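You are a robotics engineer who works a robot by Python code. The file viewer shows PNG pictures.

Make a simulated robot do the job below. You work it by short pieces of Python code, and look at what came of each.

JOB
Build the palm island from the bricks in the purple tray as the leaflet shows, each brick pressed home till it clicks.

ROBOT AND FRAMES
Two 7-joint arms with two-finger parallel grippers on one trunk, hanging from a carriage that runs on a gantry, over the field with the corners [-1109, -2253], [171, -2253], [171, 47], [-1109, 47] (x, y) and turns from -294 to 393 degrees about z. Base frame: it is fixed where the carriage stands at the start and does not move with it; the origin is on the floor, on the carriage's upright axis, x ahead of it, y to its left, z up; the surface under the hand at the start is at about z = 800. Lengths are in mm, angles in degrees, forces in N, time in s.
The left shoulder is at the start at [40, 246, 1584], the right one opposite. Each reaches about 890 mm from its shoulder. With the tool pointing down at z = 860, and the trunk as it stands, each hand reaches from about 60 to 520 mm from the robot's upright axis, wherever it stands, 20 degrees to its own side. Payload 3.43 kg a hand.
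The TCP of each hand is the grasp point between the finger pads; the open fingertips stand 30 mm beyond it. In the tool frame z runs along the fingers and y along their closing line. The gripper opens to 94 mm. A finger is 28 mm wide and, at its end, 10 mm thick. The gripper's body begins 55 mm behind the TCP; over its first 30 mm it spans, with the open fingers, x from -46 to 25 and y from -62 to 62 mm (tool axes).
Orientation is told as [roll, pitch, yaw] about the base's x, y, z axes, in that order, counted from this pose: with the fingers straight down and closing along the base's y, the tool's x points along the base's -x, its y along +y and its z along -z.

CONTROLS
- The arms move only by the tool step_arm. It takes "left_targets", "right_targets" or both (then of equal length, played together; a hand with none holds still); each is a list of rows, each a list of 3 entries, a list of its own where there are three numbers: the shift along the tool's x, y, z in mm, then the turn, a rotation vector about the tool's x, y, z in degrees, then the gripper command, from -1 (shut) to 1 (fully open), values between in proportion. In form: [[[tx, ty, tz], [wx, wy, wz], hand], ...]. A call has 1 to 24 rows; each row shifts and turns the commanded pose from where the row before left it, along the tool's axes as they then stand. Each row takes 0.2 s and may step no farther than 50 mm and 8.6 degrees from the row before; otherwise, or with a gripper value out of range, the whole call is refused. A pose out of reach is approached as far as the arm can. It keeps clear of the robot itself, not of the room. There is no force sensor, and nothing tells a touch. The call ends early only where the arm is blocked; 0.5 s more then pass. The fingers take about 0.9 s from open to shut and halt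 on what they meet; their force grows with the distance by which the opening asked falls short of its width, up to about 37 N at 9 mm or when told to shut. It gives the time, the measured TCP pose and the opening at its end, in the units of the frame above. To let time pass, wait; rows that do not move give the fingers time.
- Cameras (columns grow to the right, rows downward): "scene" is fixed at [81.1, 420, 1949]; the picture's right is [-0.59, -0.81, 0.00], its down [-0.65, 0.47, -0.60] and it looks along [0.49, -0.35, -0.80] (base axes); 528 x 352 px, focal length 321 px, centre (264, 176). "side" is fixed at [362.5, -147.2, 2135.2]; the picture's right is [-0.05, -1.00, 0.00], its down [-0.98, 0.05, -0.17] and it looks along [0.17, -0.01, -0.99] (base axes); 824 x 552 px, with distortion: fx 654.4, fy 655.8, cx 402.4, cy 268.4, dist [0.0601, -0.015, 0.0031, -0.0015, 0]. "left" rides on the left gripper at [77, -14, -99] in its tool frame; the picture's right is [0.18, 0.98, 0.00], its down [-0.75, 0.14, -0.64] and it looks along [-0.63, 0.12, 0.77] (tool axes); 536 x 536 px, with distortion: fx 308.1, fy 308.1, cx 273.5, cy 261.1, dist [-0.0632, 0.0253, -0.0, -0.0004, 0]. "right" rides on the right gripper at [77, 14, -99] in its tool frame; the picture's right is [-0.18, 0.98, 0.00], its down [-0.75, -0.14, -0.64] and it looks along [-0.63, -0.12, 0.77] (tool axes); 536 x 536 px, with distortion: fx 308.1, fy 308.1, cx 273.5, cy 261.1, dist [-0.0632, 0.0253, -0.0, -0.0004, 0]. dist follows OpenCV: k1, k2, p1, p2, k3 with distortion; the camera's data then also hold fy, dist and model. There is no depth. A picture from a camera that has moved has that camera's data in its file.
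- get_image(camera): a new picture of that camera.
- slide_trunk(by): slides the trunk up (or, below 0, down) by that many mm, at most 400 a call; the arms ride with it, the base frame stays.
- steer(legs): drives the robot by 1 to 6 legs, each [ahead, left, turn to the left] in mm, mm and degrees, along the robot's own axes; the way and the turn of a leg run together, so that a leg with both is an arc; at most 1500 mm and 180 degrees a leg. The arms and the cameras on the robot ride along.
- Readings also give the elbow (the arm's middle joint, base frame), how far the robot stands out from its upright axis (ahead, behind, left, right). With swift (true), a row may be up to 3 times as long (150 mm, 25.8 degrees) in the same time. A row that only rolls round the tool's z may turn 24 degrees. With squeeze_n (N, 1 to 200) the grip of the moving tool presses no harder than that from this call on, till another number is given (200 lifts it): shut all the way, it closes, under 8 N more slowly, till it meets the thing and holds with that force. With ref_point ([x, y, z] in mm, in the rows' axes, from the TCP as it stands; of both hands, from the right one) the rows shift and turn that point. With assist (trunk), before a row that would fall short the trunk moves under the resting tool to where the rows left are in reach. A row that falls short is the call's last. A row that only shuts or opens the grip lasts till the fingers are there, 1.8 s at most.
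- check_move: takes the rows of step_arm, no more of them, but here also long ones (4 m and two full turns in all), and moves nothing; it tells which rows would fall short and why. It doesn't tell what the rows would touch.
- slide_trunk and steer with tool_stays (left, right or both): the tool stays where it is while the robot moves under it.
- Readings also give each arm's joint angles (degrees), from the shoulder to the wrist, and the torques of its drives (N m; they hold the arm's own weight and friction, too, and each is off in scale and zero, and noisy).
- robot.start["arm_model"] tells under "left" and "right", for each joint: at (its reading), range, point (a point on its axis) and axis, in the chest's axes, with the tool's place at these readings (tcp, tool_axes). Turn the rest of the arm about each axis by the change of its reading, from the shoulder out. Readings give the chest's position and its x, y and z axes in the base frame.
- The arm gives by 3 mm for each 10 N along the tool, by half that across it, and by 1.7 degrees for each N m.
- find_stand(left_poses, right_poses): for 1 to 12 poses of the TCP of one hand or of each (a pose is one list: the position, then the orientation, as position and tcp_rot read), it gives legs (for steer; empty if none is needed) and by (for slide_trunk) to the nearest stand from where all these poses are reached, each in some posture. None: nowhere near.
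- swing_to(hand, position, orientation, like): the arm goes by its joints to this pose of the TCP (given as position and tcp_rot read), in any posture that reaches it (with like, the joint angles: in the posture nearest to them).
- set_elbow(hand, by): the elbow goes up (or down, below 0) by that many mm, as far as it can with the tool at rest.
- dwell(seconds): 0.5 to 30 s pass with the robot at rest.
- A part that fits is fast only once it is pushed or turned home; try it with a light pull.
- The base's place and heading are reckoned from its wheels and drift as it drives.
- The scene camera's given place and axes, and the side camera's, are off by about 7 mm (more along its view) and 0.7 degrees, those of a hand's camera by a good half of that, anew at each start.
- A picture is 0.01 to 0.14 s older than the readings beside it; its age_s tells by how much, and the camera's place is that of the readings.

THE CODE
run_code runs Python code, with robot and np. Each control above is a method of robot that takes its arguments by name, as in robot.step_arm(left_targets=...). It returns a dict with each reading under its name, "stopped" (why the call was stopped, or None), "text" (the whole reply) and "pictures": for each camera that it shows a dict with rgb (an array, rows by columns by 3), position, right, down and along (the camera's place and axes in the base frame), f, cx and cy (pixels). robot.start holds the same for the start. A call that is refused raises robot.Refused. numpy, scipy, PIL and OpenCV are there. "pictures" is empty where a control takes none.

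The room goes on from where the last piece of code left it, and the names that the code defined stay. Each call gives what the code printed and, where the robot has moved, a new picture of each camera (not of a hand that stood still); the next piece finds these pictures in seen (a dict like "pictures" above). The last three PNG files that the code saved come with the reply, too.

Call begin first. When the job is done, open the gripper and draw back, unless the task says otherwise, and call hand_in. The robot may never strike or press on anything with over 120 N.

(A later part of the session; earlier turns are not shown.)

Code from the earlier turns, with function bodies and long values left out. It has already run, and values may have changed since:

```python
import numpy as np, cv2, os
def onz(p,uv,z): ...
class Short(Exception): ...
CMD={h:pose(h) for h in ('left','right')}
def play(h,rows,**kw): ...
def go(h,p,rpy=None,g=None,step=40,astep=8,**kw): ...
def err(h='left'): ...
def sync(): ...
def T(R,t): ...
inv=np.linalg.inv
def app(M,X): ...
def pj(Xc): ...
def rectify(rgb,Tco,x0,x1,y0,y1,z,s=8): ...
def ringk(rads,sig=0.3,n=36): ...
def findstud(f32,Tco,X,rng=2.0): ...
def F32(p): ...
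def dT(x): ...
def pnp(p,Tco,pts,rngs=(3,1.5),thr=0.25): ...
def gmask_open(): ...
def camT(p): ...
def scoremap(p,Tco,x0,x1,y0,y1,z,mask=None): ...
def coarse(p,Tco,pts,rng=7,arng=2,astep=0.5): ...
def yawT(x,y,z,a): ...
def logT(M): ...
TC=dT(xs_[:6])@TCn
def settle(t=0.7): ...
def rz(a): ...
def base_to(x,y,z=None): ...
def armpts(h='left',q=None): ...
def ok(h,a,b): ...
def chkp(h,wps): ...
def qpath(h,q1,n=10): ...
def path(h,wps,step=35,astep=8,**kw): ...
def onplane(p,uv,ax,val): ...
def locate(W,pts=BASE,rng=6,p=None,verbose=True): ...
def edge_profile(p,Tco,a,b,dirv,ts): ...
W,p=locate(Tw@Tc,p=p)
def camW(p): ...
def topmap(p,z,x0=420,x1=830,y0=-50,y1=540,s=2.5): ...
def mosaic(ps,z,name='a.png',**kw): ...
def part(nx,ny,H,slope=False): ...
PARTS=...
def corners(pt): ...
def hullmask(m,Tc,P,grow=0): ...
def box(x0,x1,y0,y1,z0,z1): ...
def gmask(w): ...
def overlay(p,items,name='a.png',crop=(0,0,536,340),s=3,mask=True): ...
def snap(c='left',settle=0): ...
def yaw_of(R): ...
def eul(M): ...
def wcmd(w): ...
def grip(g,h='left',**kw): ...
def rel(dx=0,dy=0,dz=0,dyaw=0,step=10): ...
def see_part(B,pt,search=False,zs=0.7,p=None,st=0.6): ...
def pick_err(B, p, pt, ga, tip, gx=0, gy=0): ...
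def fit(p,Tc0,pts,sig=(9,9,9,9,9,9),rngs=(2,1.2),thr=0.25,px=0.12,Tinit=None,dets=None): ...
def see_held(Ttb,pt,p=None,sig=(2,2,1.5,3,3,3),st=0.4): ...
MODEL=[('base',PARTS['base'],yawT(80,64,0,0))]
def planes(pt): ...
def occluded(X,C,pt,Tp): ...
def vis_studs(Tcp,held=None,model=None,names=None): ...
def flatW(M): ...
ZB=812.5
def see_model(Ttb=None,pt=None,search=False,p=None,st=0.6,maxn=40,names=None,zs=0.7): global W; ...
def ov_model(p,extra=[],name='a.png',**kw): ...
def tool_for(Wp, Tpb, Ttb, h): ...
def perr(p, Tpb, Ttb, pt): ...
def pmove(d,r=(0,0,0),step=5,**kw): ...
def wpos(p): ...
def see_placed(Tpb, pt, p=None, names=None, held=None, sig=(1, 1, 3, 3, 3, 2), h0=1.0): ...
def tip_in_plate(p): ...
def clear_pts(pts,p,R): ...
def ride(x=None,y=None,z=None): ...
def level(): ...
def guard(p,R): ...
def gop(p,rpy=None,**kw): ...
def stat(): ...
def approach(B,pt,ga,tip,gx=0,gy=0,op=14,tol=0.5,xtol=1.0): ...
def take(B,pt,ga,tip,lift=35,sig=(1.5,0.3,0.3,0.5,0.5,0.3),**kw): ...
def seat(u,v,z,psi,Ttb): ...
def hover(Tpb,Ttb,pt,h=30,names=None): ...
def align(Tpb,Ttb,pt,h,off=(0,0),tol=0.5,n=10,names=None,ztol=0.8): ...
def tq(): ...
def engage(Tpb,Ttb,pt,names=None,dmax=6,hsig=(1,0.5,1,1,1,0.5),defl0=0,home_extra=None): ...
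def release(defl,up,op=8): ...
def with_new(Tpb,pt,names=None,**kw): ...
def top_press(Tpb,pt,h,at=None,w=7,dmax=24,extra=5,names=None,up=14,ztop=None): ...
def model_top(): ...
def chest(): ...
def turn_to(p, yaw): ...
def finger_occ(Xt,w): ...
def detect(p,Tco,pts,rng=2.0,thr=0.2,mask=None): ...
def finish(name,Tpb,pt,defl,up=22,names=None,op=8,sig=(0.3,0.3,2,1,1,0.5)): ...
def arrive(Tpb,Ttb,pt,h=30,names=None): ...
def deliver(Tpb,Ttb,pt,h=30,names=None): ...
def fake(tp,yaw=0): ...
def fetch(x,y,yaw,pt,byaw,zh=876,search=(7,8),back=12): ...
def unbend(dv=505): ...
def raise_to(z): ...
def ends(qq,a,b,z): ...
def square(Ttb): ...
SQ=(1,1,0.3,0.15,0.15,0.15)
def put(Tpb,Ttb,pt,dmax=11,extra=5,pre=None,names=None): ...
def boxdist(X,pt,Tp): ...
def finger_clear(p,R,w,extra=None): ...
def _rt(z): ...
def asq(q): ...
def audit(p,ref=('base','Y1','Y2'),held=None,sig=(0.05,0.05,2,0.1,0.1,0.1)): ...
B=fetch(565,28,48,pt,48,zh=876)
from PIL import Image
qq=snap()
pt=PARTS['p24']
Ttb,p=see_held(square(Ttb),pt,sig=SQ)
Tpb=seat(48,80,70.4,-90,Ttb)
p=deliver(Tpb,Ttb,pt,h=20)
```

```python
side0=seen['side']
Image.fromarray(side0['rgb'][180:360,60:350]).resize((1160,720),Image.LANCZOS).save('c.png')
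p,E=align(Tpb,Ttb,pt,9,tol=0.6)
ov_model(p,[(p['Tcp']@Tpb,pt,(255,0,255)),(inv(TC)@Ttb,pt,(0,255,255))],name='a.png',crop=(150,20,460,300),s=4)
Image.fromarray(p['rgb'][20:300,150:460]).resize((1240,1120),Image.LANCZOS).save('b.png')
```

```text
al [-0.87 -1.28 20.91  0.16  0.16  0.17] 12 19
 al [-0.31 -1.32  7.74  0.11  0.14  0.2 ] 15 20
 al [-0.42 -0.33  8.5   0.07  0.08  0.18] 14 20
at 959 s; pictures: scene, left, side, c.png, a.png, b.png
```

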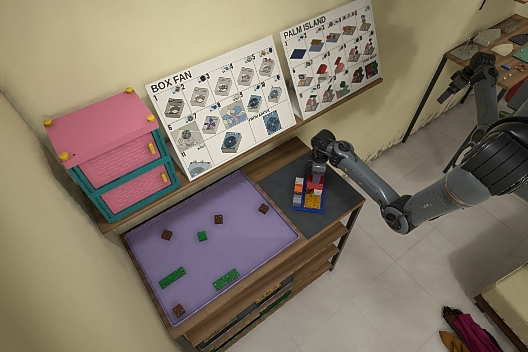

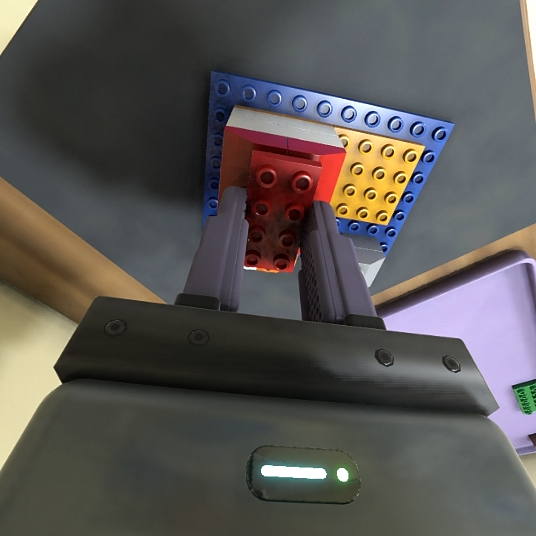

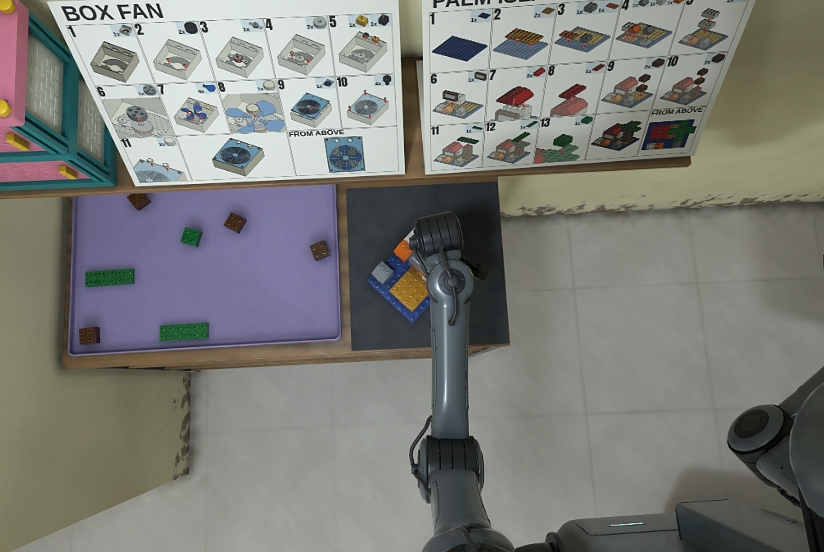

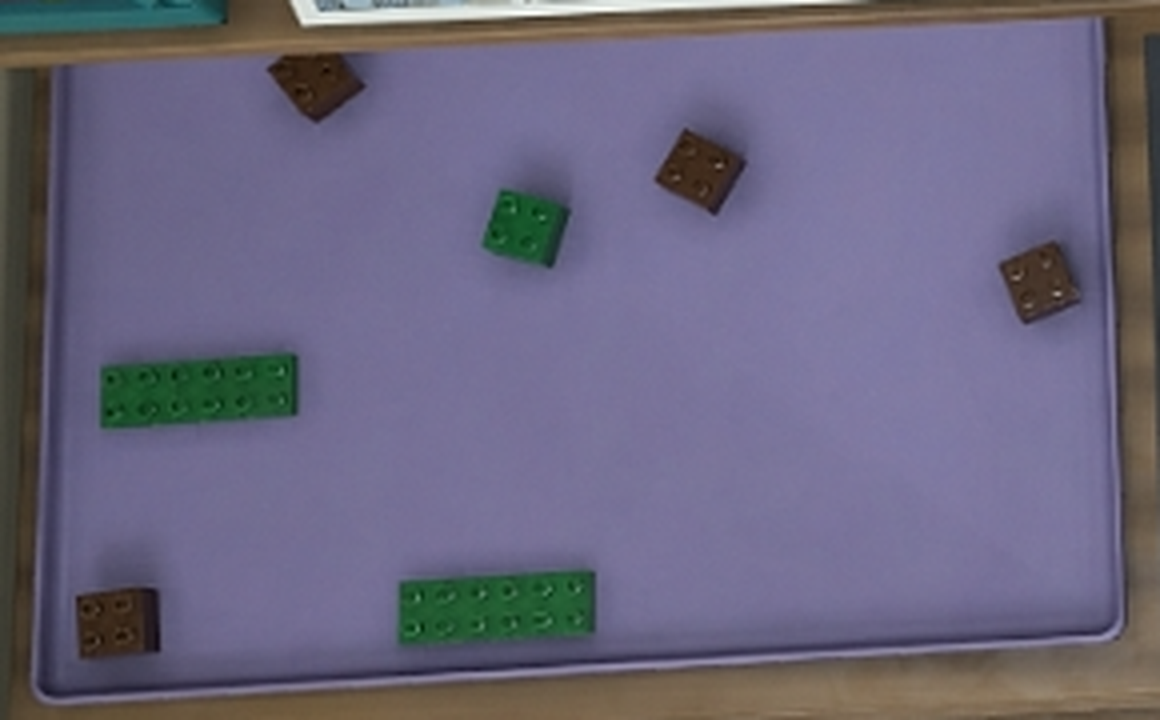

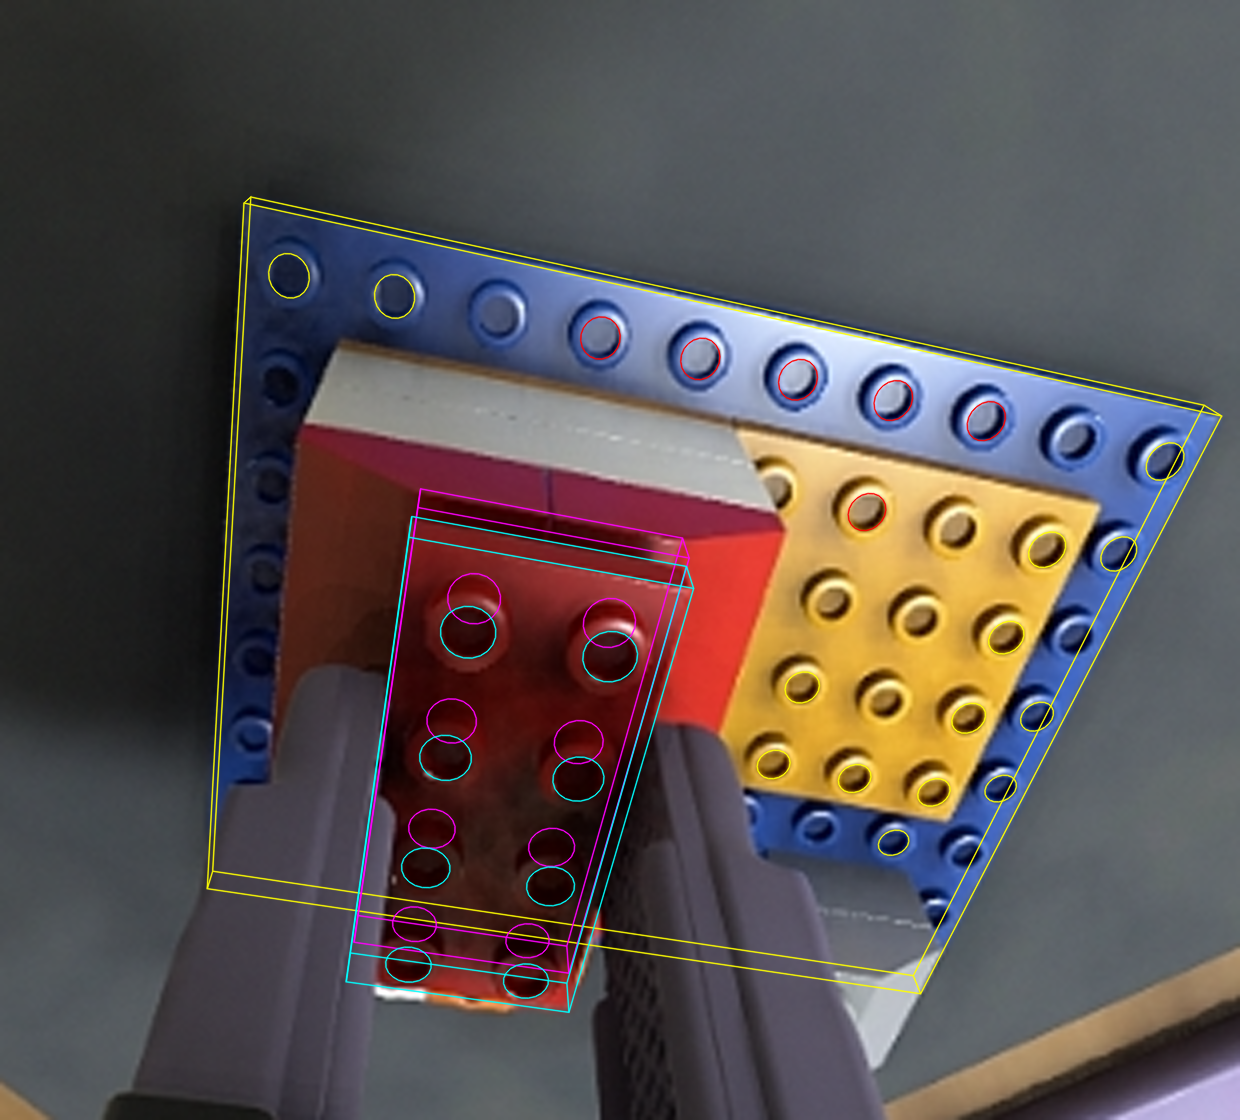

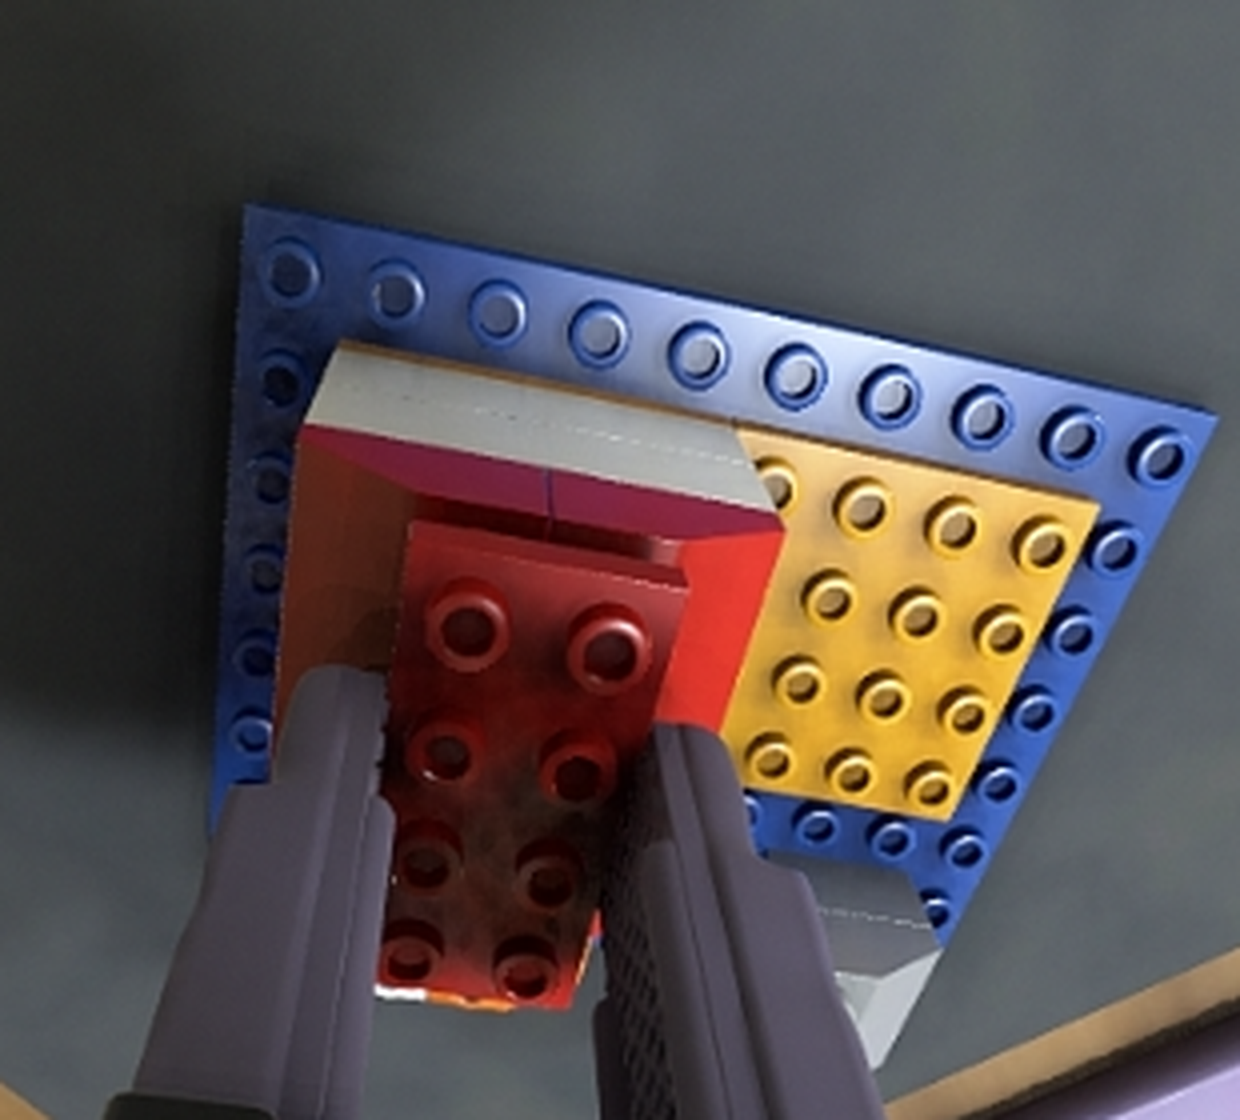

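```python
p,E,defl=put(Tpb,Ttb,pt,dmax=12,extra=4)
Image.fromarray(p['rgb'][20:300,150:460]).resize((1240,1120),Image.LANCZOS).save('b.png')
```

```text
al [-0.51 -0.29  8.69  0.05  0.11  0.2 ] 15 19
 al [ 0.29  0.92  5.66  0.09  0.13 -0.31] 18 19
 al [ 0.49 -0.22  5.63  0.17  0.12 -0.3 ] 15 22
 en [ 0.55 -0.31  4.57  0.3   0.12 -0.28] hand h 4.58 defl 1.3 tq -1.1 13 8
 en [ 0.51  0.77  4.76  0.23  0.06 -0.26] hand h 4.76 defl 0.7 tq -0.4 13 8
 en [-0.29  0.54  5.82  0.21  0.27 -0.25] hand h 5.83 defl 1.6 tq -0.1 13 8
 en [-0.5   0.72  5.74  0.1   0.14 -0.24] hand h 5.76 defl 0.4 tq -0.3 14 8
 en [-0.4  -0.27  6.83  0.12  0.15 -0.25] hand h 6.79 defl 1.5 tq -0.2 15 8
 en [-0.31 -0.3   4.99  0.13  0.1  -0.23] hand h 5.00 defl 0.9 tq -0.2 15 8
 en [-0.16 -0.09  3.96  0.26  0.   -0.01] hand h 3.89 defl 1.0 tq -0.8 13 8
 en [-0.21 -0.06  3.96  0.23  0.04 -0.05] hand h 3.91 defl 3.5 tq -1.9 14 8
 en [-0.18 -0.14  3.57  0.45  0.   -0.07] hand h 3.50 defl 4.3 tq -3.4 14 8
 en [-0.18 -0.15  3.53  0.4   0.05 -0.08] hand h 3.48 defl 6.8 tq -4.2 14 8
 en [-0.27 -0.22  3.07  0.39 -0.04 -0.07] hand h 3.07 defl 8.9 tq -6.1 19 8
 en [-0.26 -0.19  0.43  0.35 -0.03 -0.08] hand h 0.40 defl 8.7 tq -7.0 14 8
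 en [-0.22 -0.08  0.63  0.35  0.05 -0.11] hand h 0.48 defl 11.3 tq -8.6 14 8
 en [-0.19 -0.18  0.56  0.35  0.08 -0.14] hand h 0.46 defl 12.3 tq -9.2 14 8
at 978 s; pictures: scene, left, side, b.png
```

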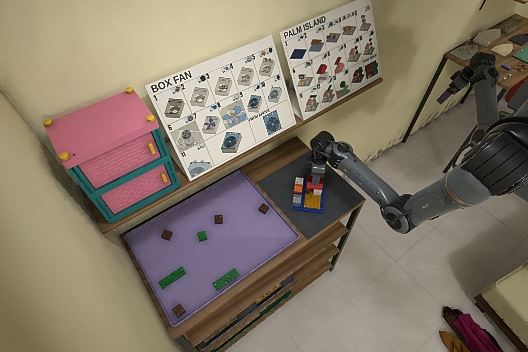

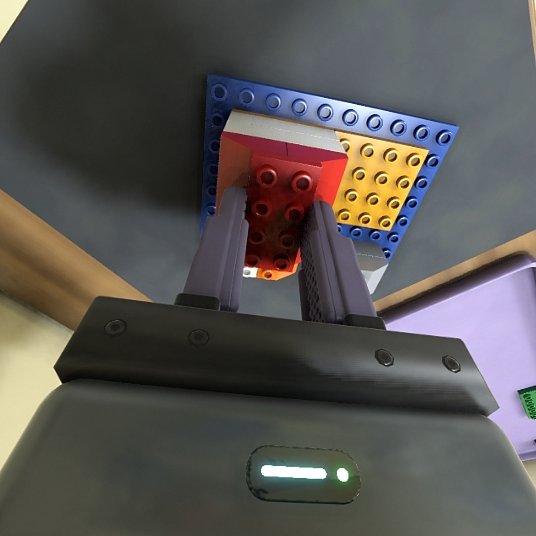

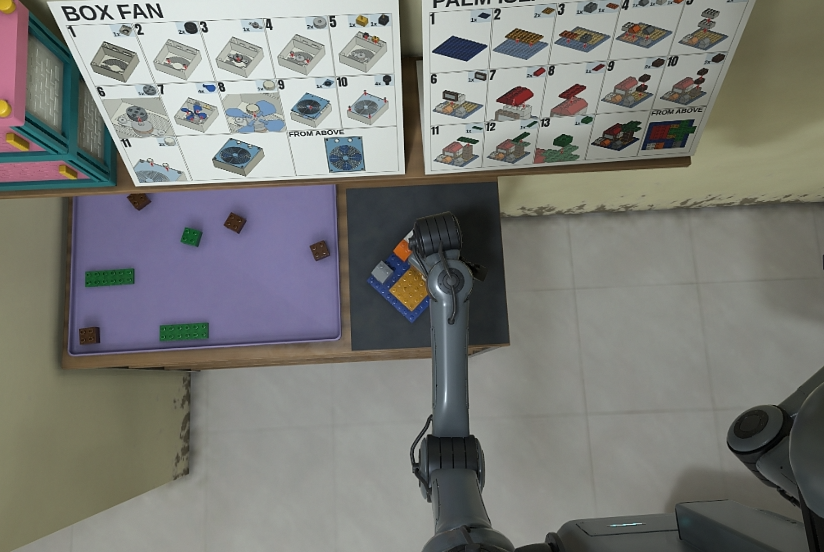

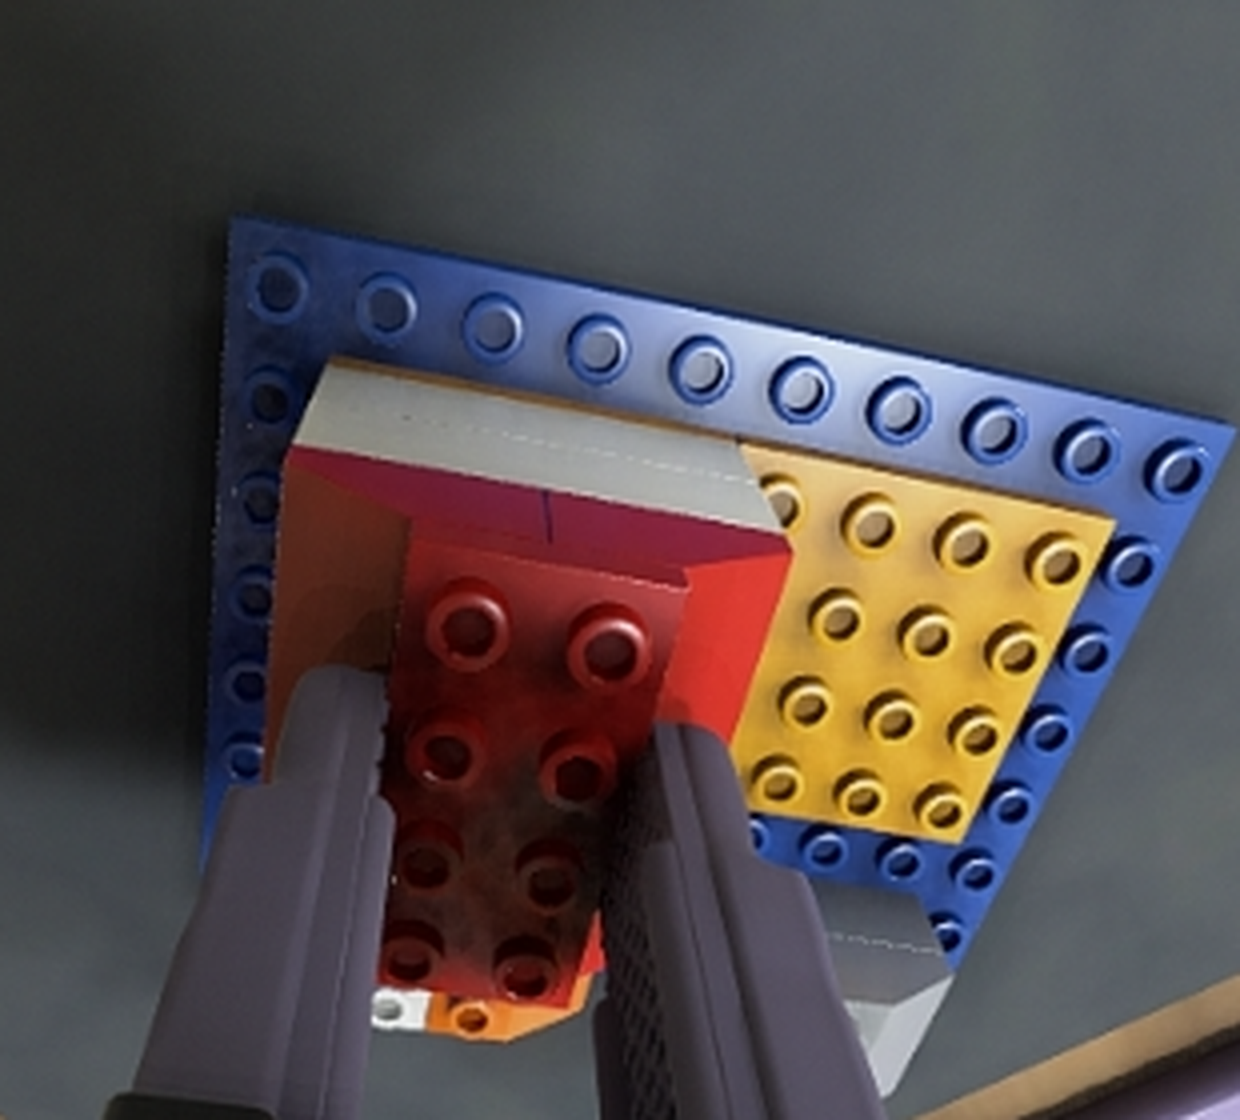

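```python
E=finish('redP',Tpb,pt,defl,up=28)
p=see_model(maxn=40);audit(p)
```

```text
placed [-0.15  0.08  0.89  0.61  0.35  0.03] 8 8 sd [0.11 0.35 0.17] ref 18
ref 19 27 0.15 [0.04 0.04 0.11 0.1  0.11 0.03]
base n 19 dh -0.33 +-0.11 res px [-0.08 -0.21] after 0.28
Y2 n 12 dh 0.08 +-0.11 res px [-0.02  0.03] after 0.12
grySl n 1 dh 0.24 +-0.15 res px [-0.04  0.22] after 0.08
wh2 n 2 dh 0.59 +-0.13 res px [-0.12  0.43] after 0.04
orgSl n 1 dh 0.41 +-0.17 res px [-0.08  0.31] after 0.06
redP n 8 dh 1.15 +-0.11 res px [0.21 1.08] after 0.18
at 985 s; pictures: scene, left, side, b.png
```

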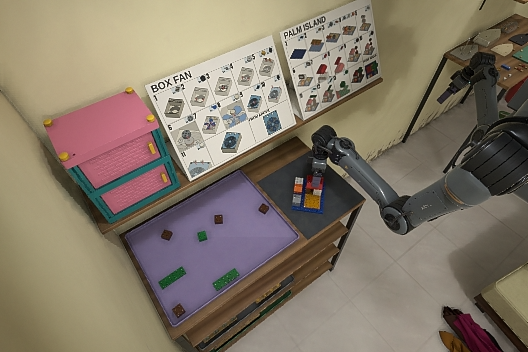

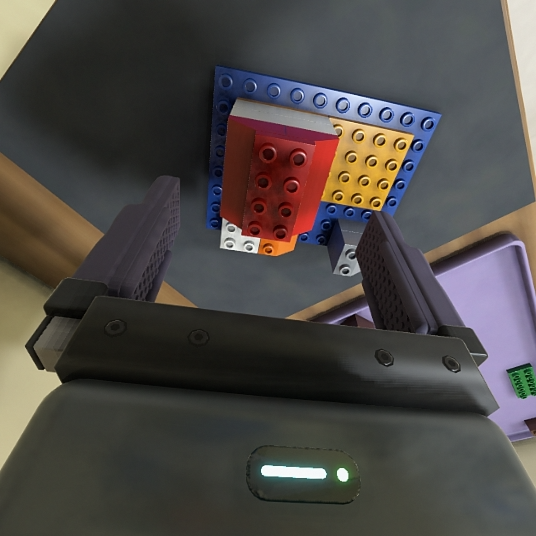

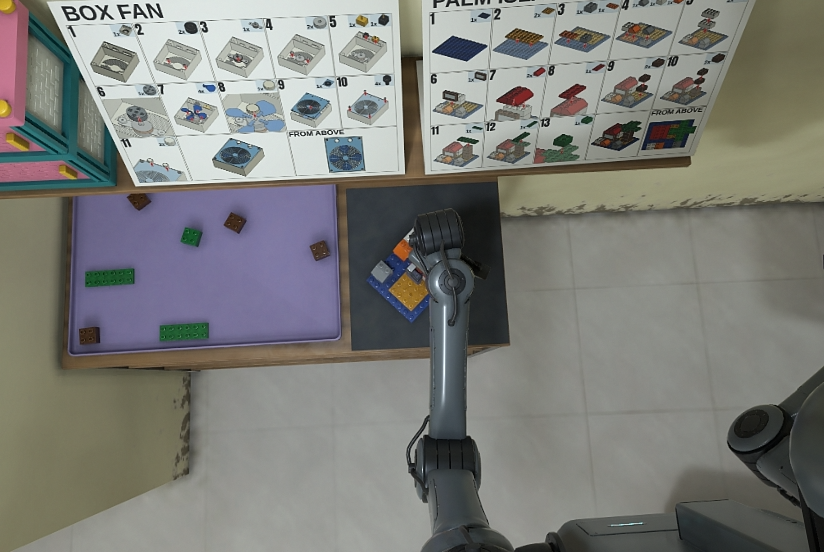

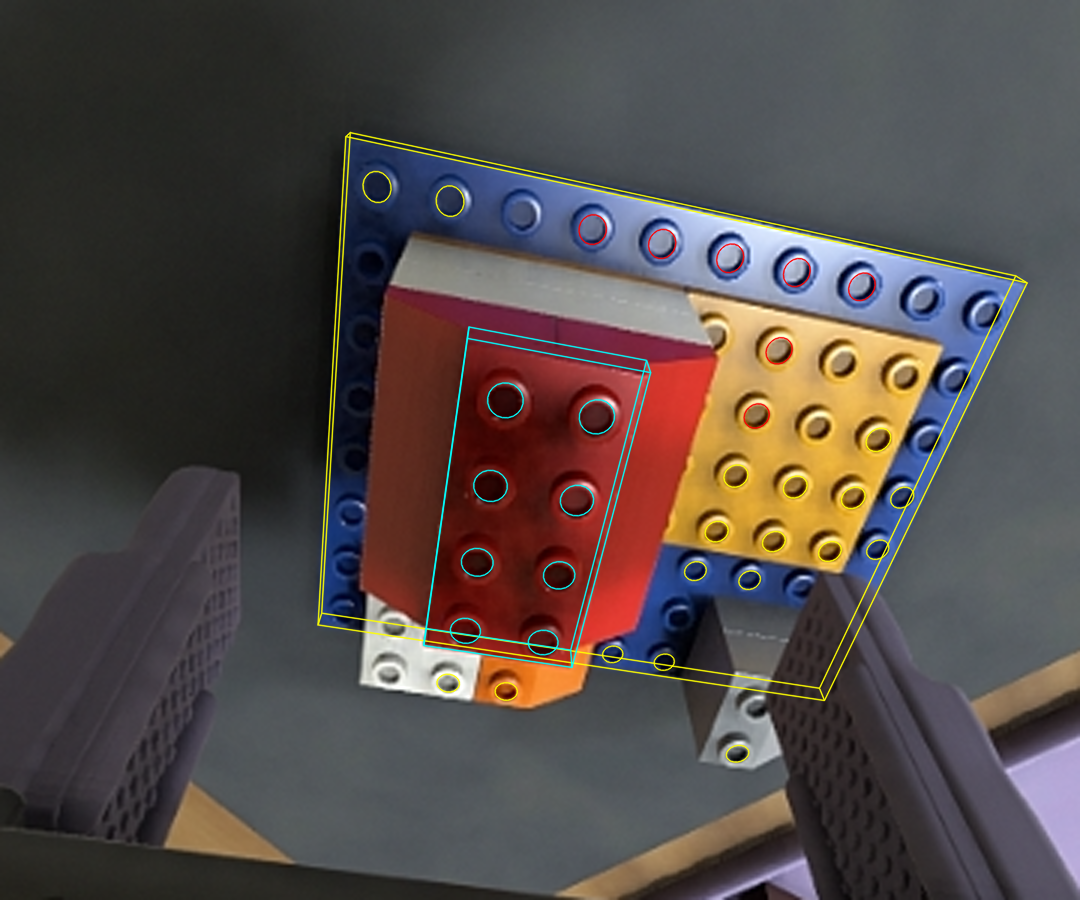

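```python
def look_from(u,v,ztip,yaw,maxn=60):
    Wf=flatW(W);q=app(Wf,[u,v,ztip]);q[2]=ZB+ztip+30
    if CMD['left'][0][2]<model_top()+42: rel(dz=model_top()+44-CMD['left'][0][2])
    turn_to([q[0],q[1],max(q[2],CMD['left'][0][2])],yaw)
    if q[2]<CMD['left'][0][2]-1:
        assert finger_clear(q,CMD['left'][1],94)>5
        gop(q)
    p=see_model(search=True,maxn=maxn);stat()
    return p
p=look_from(60,80,88,-45.5)
audit(p)
ov_model(p,[(p['Tcp']@Tpb,pt,(0,255,255))],name='a.png',crop=(100,20,460,320),s=3)
Image.fromarray(p['rgb'][20:320,100:460]).resize((1440,1200),Image.LANCZOS).save('b.png')
```

```text
tcp [ 579.7 -196.   931.6] [0.2, -0.1, -45.3] w 94.1 q [10.2, -2.8, 6.9, 88.8, -25.5, -99.3, -28.3] chest [100.1, -452.3, 1425.2] clear [ 37. 668.] t 989.1
ref 30 30 0.09 [0.02 0.02 0.09 0.1  0.12 0.02]
base n 14 dh -0.05 +-0.09 res px [-0.02 -0.05] after 0.08
Y2 n 16 dh 0.02 +-0.15 res px [-0.01  0.05] after 0.06
grySl n 2 dh 0.14 +-0.16 res px [ 0.24 -0.18] after 0.13
wh2 n 4 dh 0.87 +-0.11 res px [0.25 0.58] after 0.13
orgSl n 2 dh 0.46 +-0.15 res px [0.24 0.25] after 0.09
redP n 8 dh 0.13 +-0.09 res px [-0.03  0.02] after 0.17
at 989 s; pictures: scene, left, side, a.png, b.png
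```

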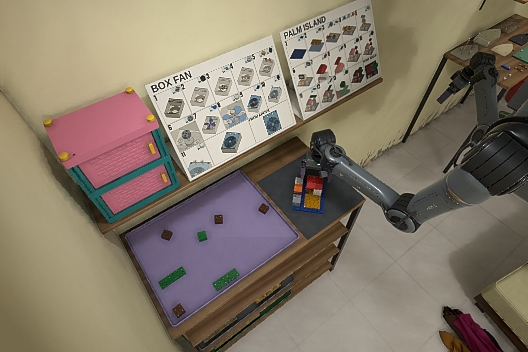

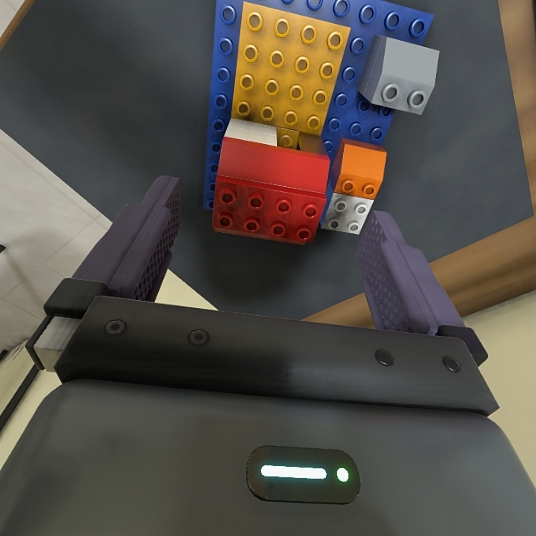

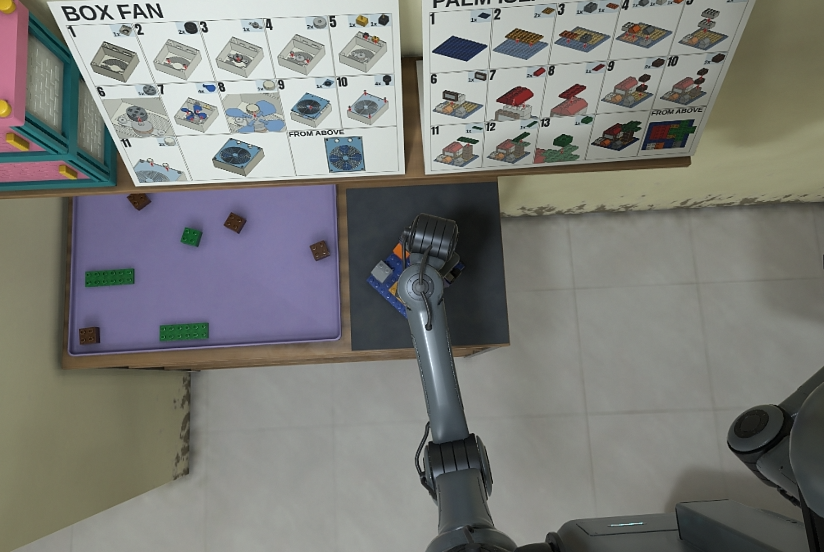

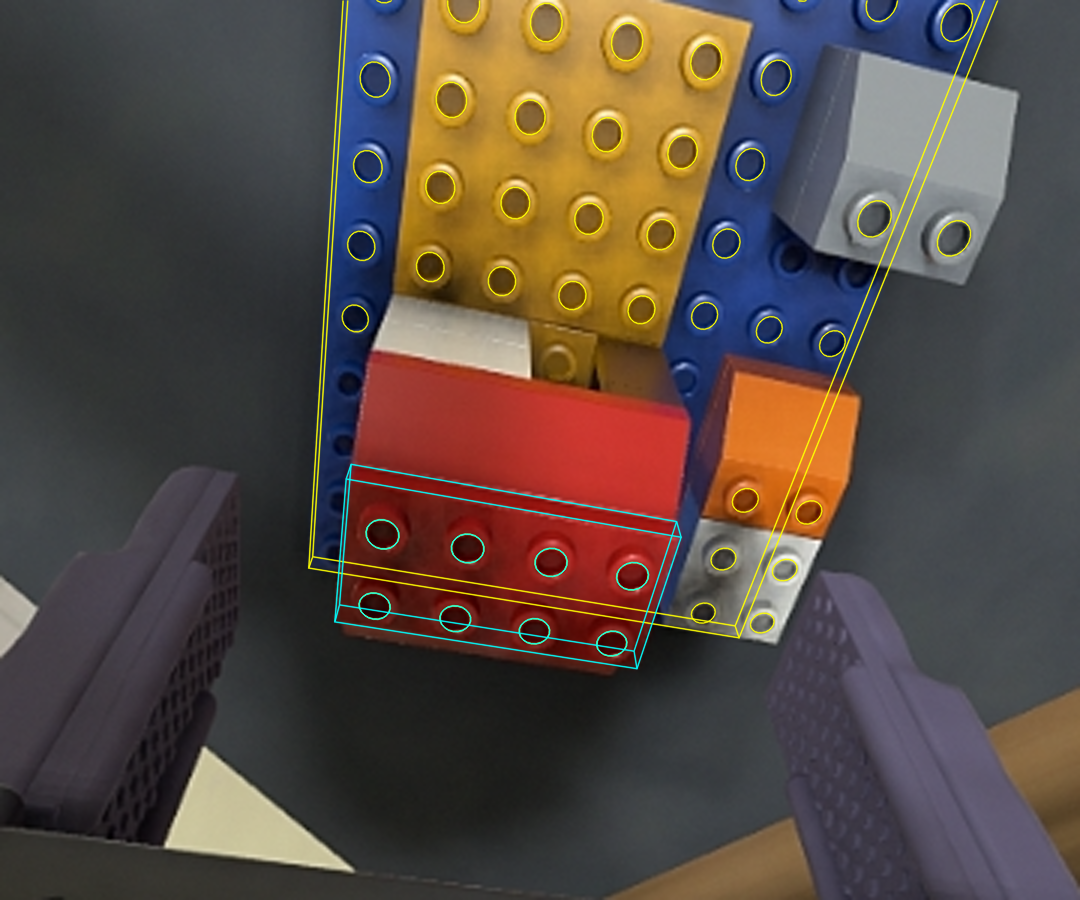

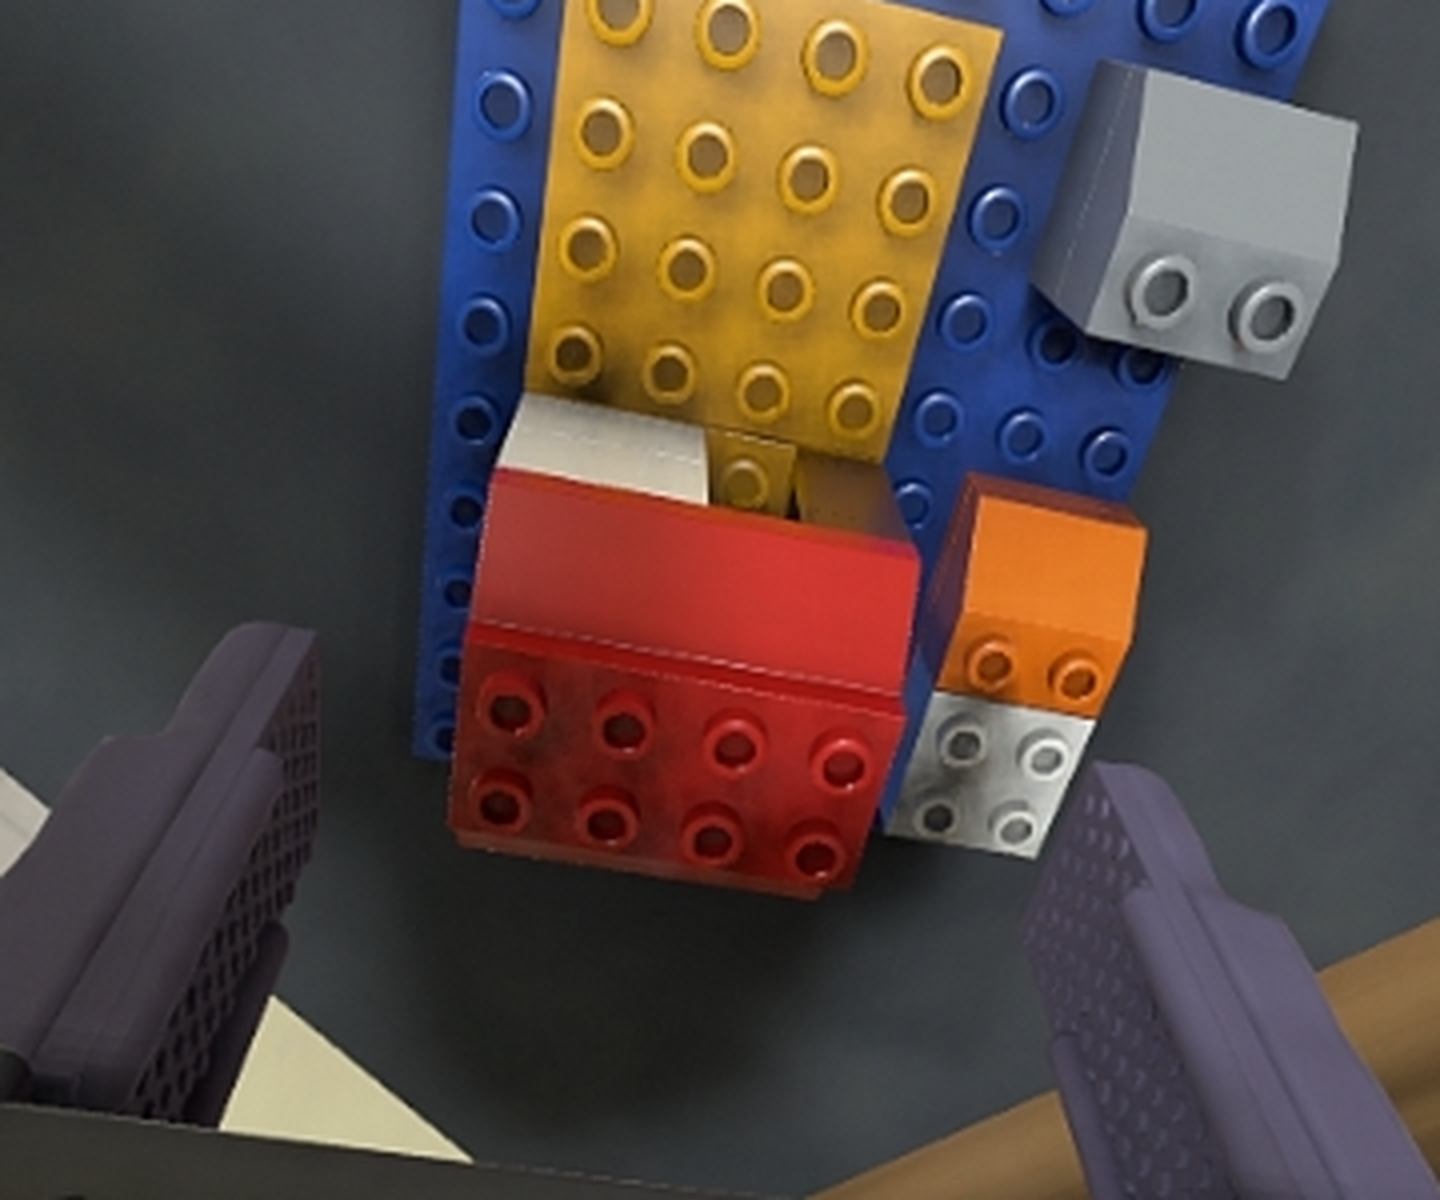

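```python
for m in MODEL: print(m[0],m[2][:3,3],round(yaw_of(m[2]),1))
p=look_from(50,30,86,134.5)
audit(p)
ov_model(p,[(p['Tcp']@m[2],m[1],(0,255,255)) for m in MODEL if m[0] in('wh2','orgSl')],name='a.png',crop=(100,20,460,320),s=3)
Image.fromarray(p['rgb'][20:320,100:460]).resize((1440,1200),Image.LANCZOS).save('b.png')
```

```text
base [80. 64.  0.] 0.0
Y1 [48.  80.   6.4] 180.0
Y2 [112.   80.    6.4] -90.0
gryB [128.   16.   19.2] -90.0
orgP [48.  16.   6.4] 180.0
grySl [128.   16.   38.4] 0.0
wh2 [32.  16.  25.6] 180.0
orgSl [64.  16.  25.6] -0.0
whB [48.  96.  25.6] 180.0
whA [48.  96.  44.8] 180.0
win [48.  56.  44.8] 0.0
redA [32. 80. 64.] 180.0
redB [64. 80. 64.] 0.0
redP [48.  80.  70.4] -90.0
Traceback (most recent call last):
  File "code110", line 3, in <module>
    p=look_from(50,30,86,134.5)
  File "code109", line 5, in look_from
    turn_to([q[0],q[1],max(q[2],CMD['left'][0][2])],yaw)
    ~~~~~~~^^^^^^^^^^^^^^^^^^^^^^^^^^^^^^^^^^^^^^^^^^^^^
  File "code64", line 8, in turn_to
    for k in range(1,n+1): gop(p0+(np.array(p)-p0)*k/n,[0,0,y0+(yaw-y0)*k/n],step=20)
                           ~~~^^^^^^^^^^^^^^^^^^^^^^^^^^^^^^^^^^^^^^^^^^^^^^^^^^^^^^^
  File "code56", line 35, in gop
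    if c<6 or wl<2: raise Short('clearance shelf %.0f wall %.0f at %s'%(c,wl,p0+(p-p0)*s))
                    ^^^^^^^^^^^^^^^^^^^^^^^^^^^^^^^^^^^^^^^^^^^^^^^^^^^^^^^^^^^^^^^^^^^^^^
Short: clearance shelf 1 wall 661 at [ 613.84 -174.45  930.5 ]
at 992 s; pictures: scene, left, side
```

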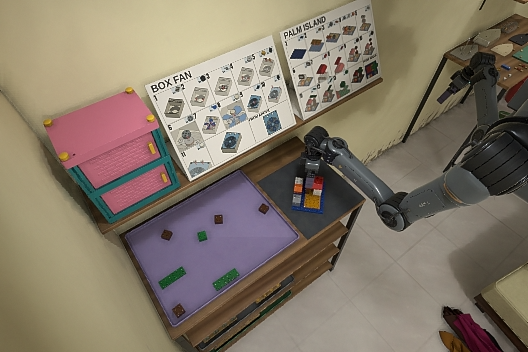

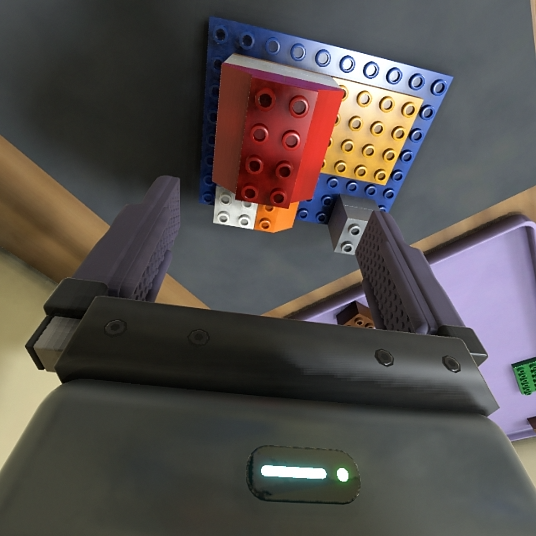

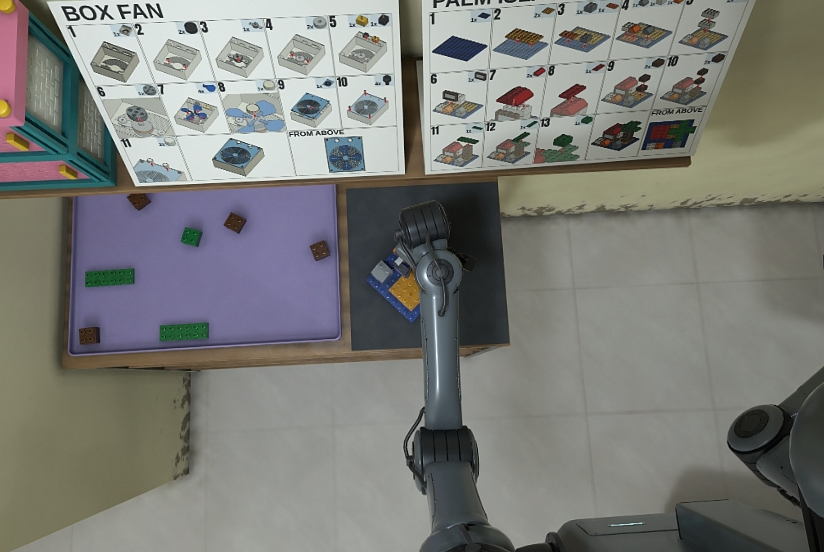

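```python
p=look_from(70,42,82,134.5)
audit(p)
ov_model(p,[(p['Tcp']@m[2],m[1],(0,255,255)) for m in MODEL if m[0] in('wh2','orgSl')],name='a.png',crop=(100,20,460,320),s=3)
Image.fromarray(p['rgb'][20:320,100:460]).resize((1440,1200),Image.LANCZOS).save('b.png')
```

```text
tcp [ 598.5 -162.2  925.1] [0.2, 0.2, 134.5] w 94.1 q [17.6, 3.5, -10.1, 77.9, 54.6, -98.0, 87.1] chest [100.1, -452.3, 1425.2] clear [ 17. 632.] t 996.0
ref 28 29 0.12 [0.03 0.02 0.08 0.09 0.06 0.02]
base n 23 dh -0.08 +-0.09 res px [ 0.03 -0.06] after 0.11
Y2 n 6 dh 0.02 +-0.10 res px [-0.08  0.04] after 0.07
grySl n 2 dh -0.06 +-0.13 res px [-0.17 -0.09] after 0.14
wh2 n 4 dh 0.55 +-0.25 res px [-0.37  0.13] after 0.12
orgSl n 2 dh -3.85 +-0.28 res px [ 0.03 -1.15] after 1.13
redP n 8 dh -0.16 +-0.10 res px [-0.47 -0.14] after 0.19
at 996 s; pictures: scene, left, side, a.png, b.png
```

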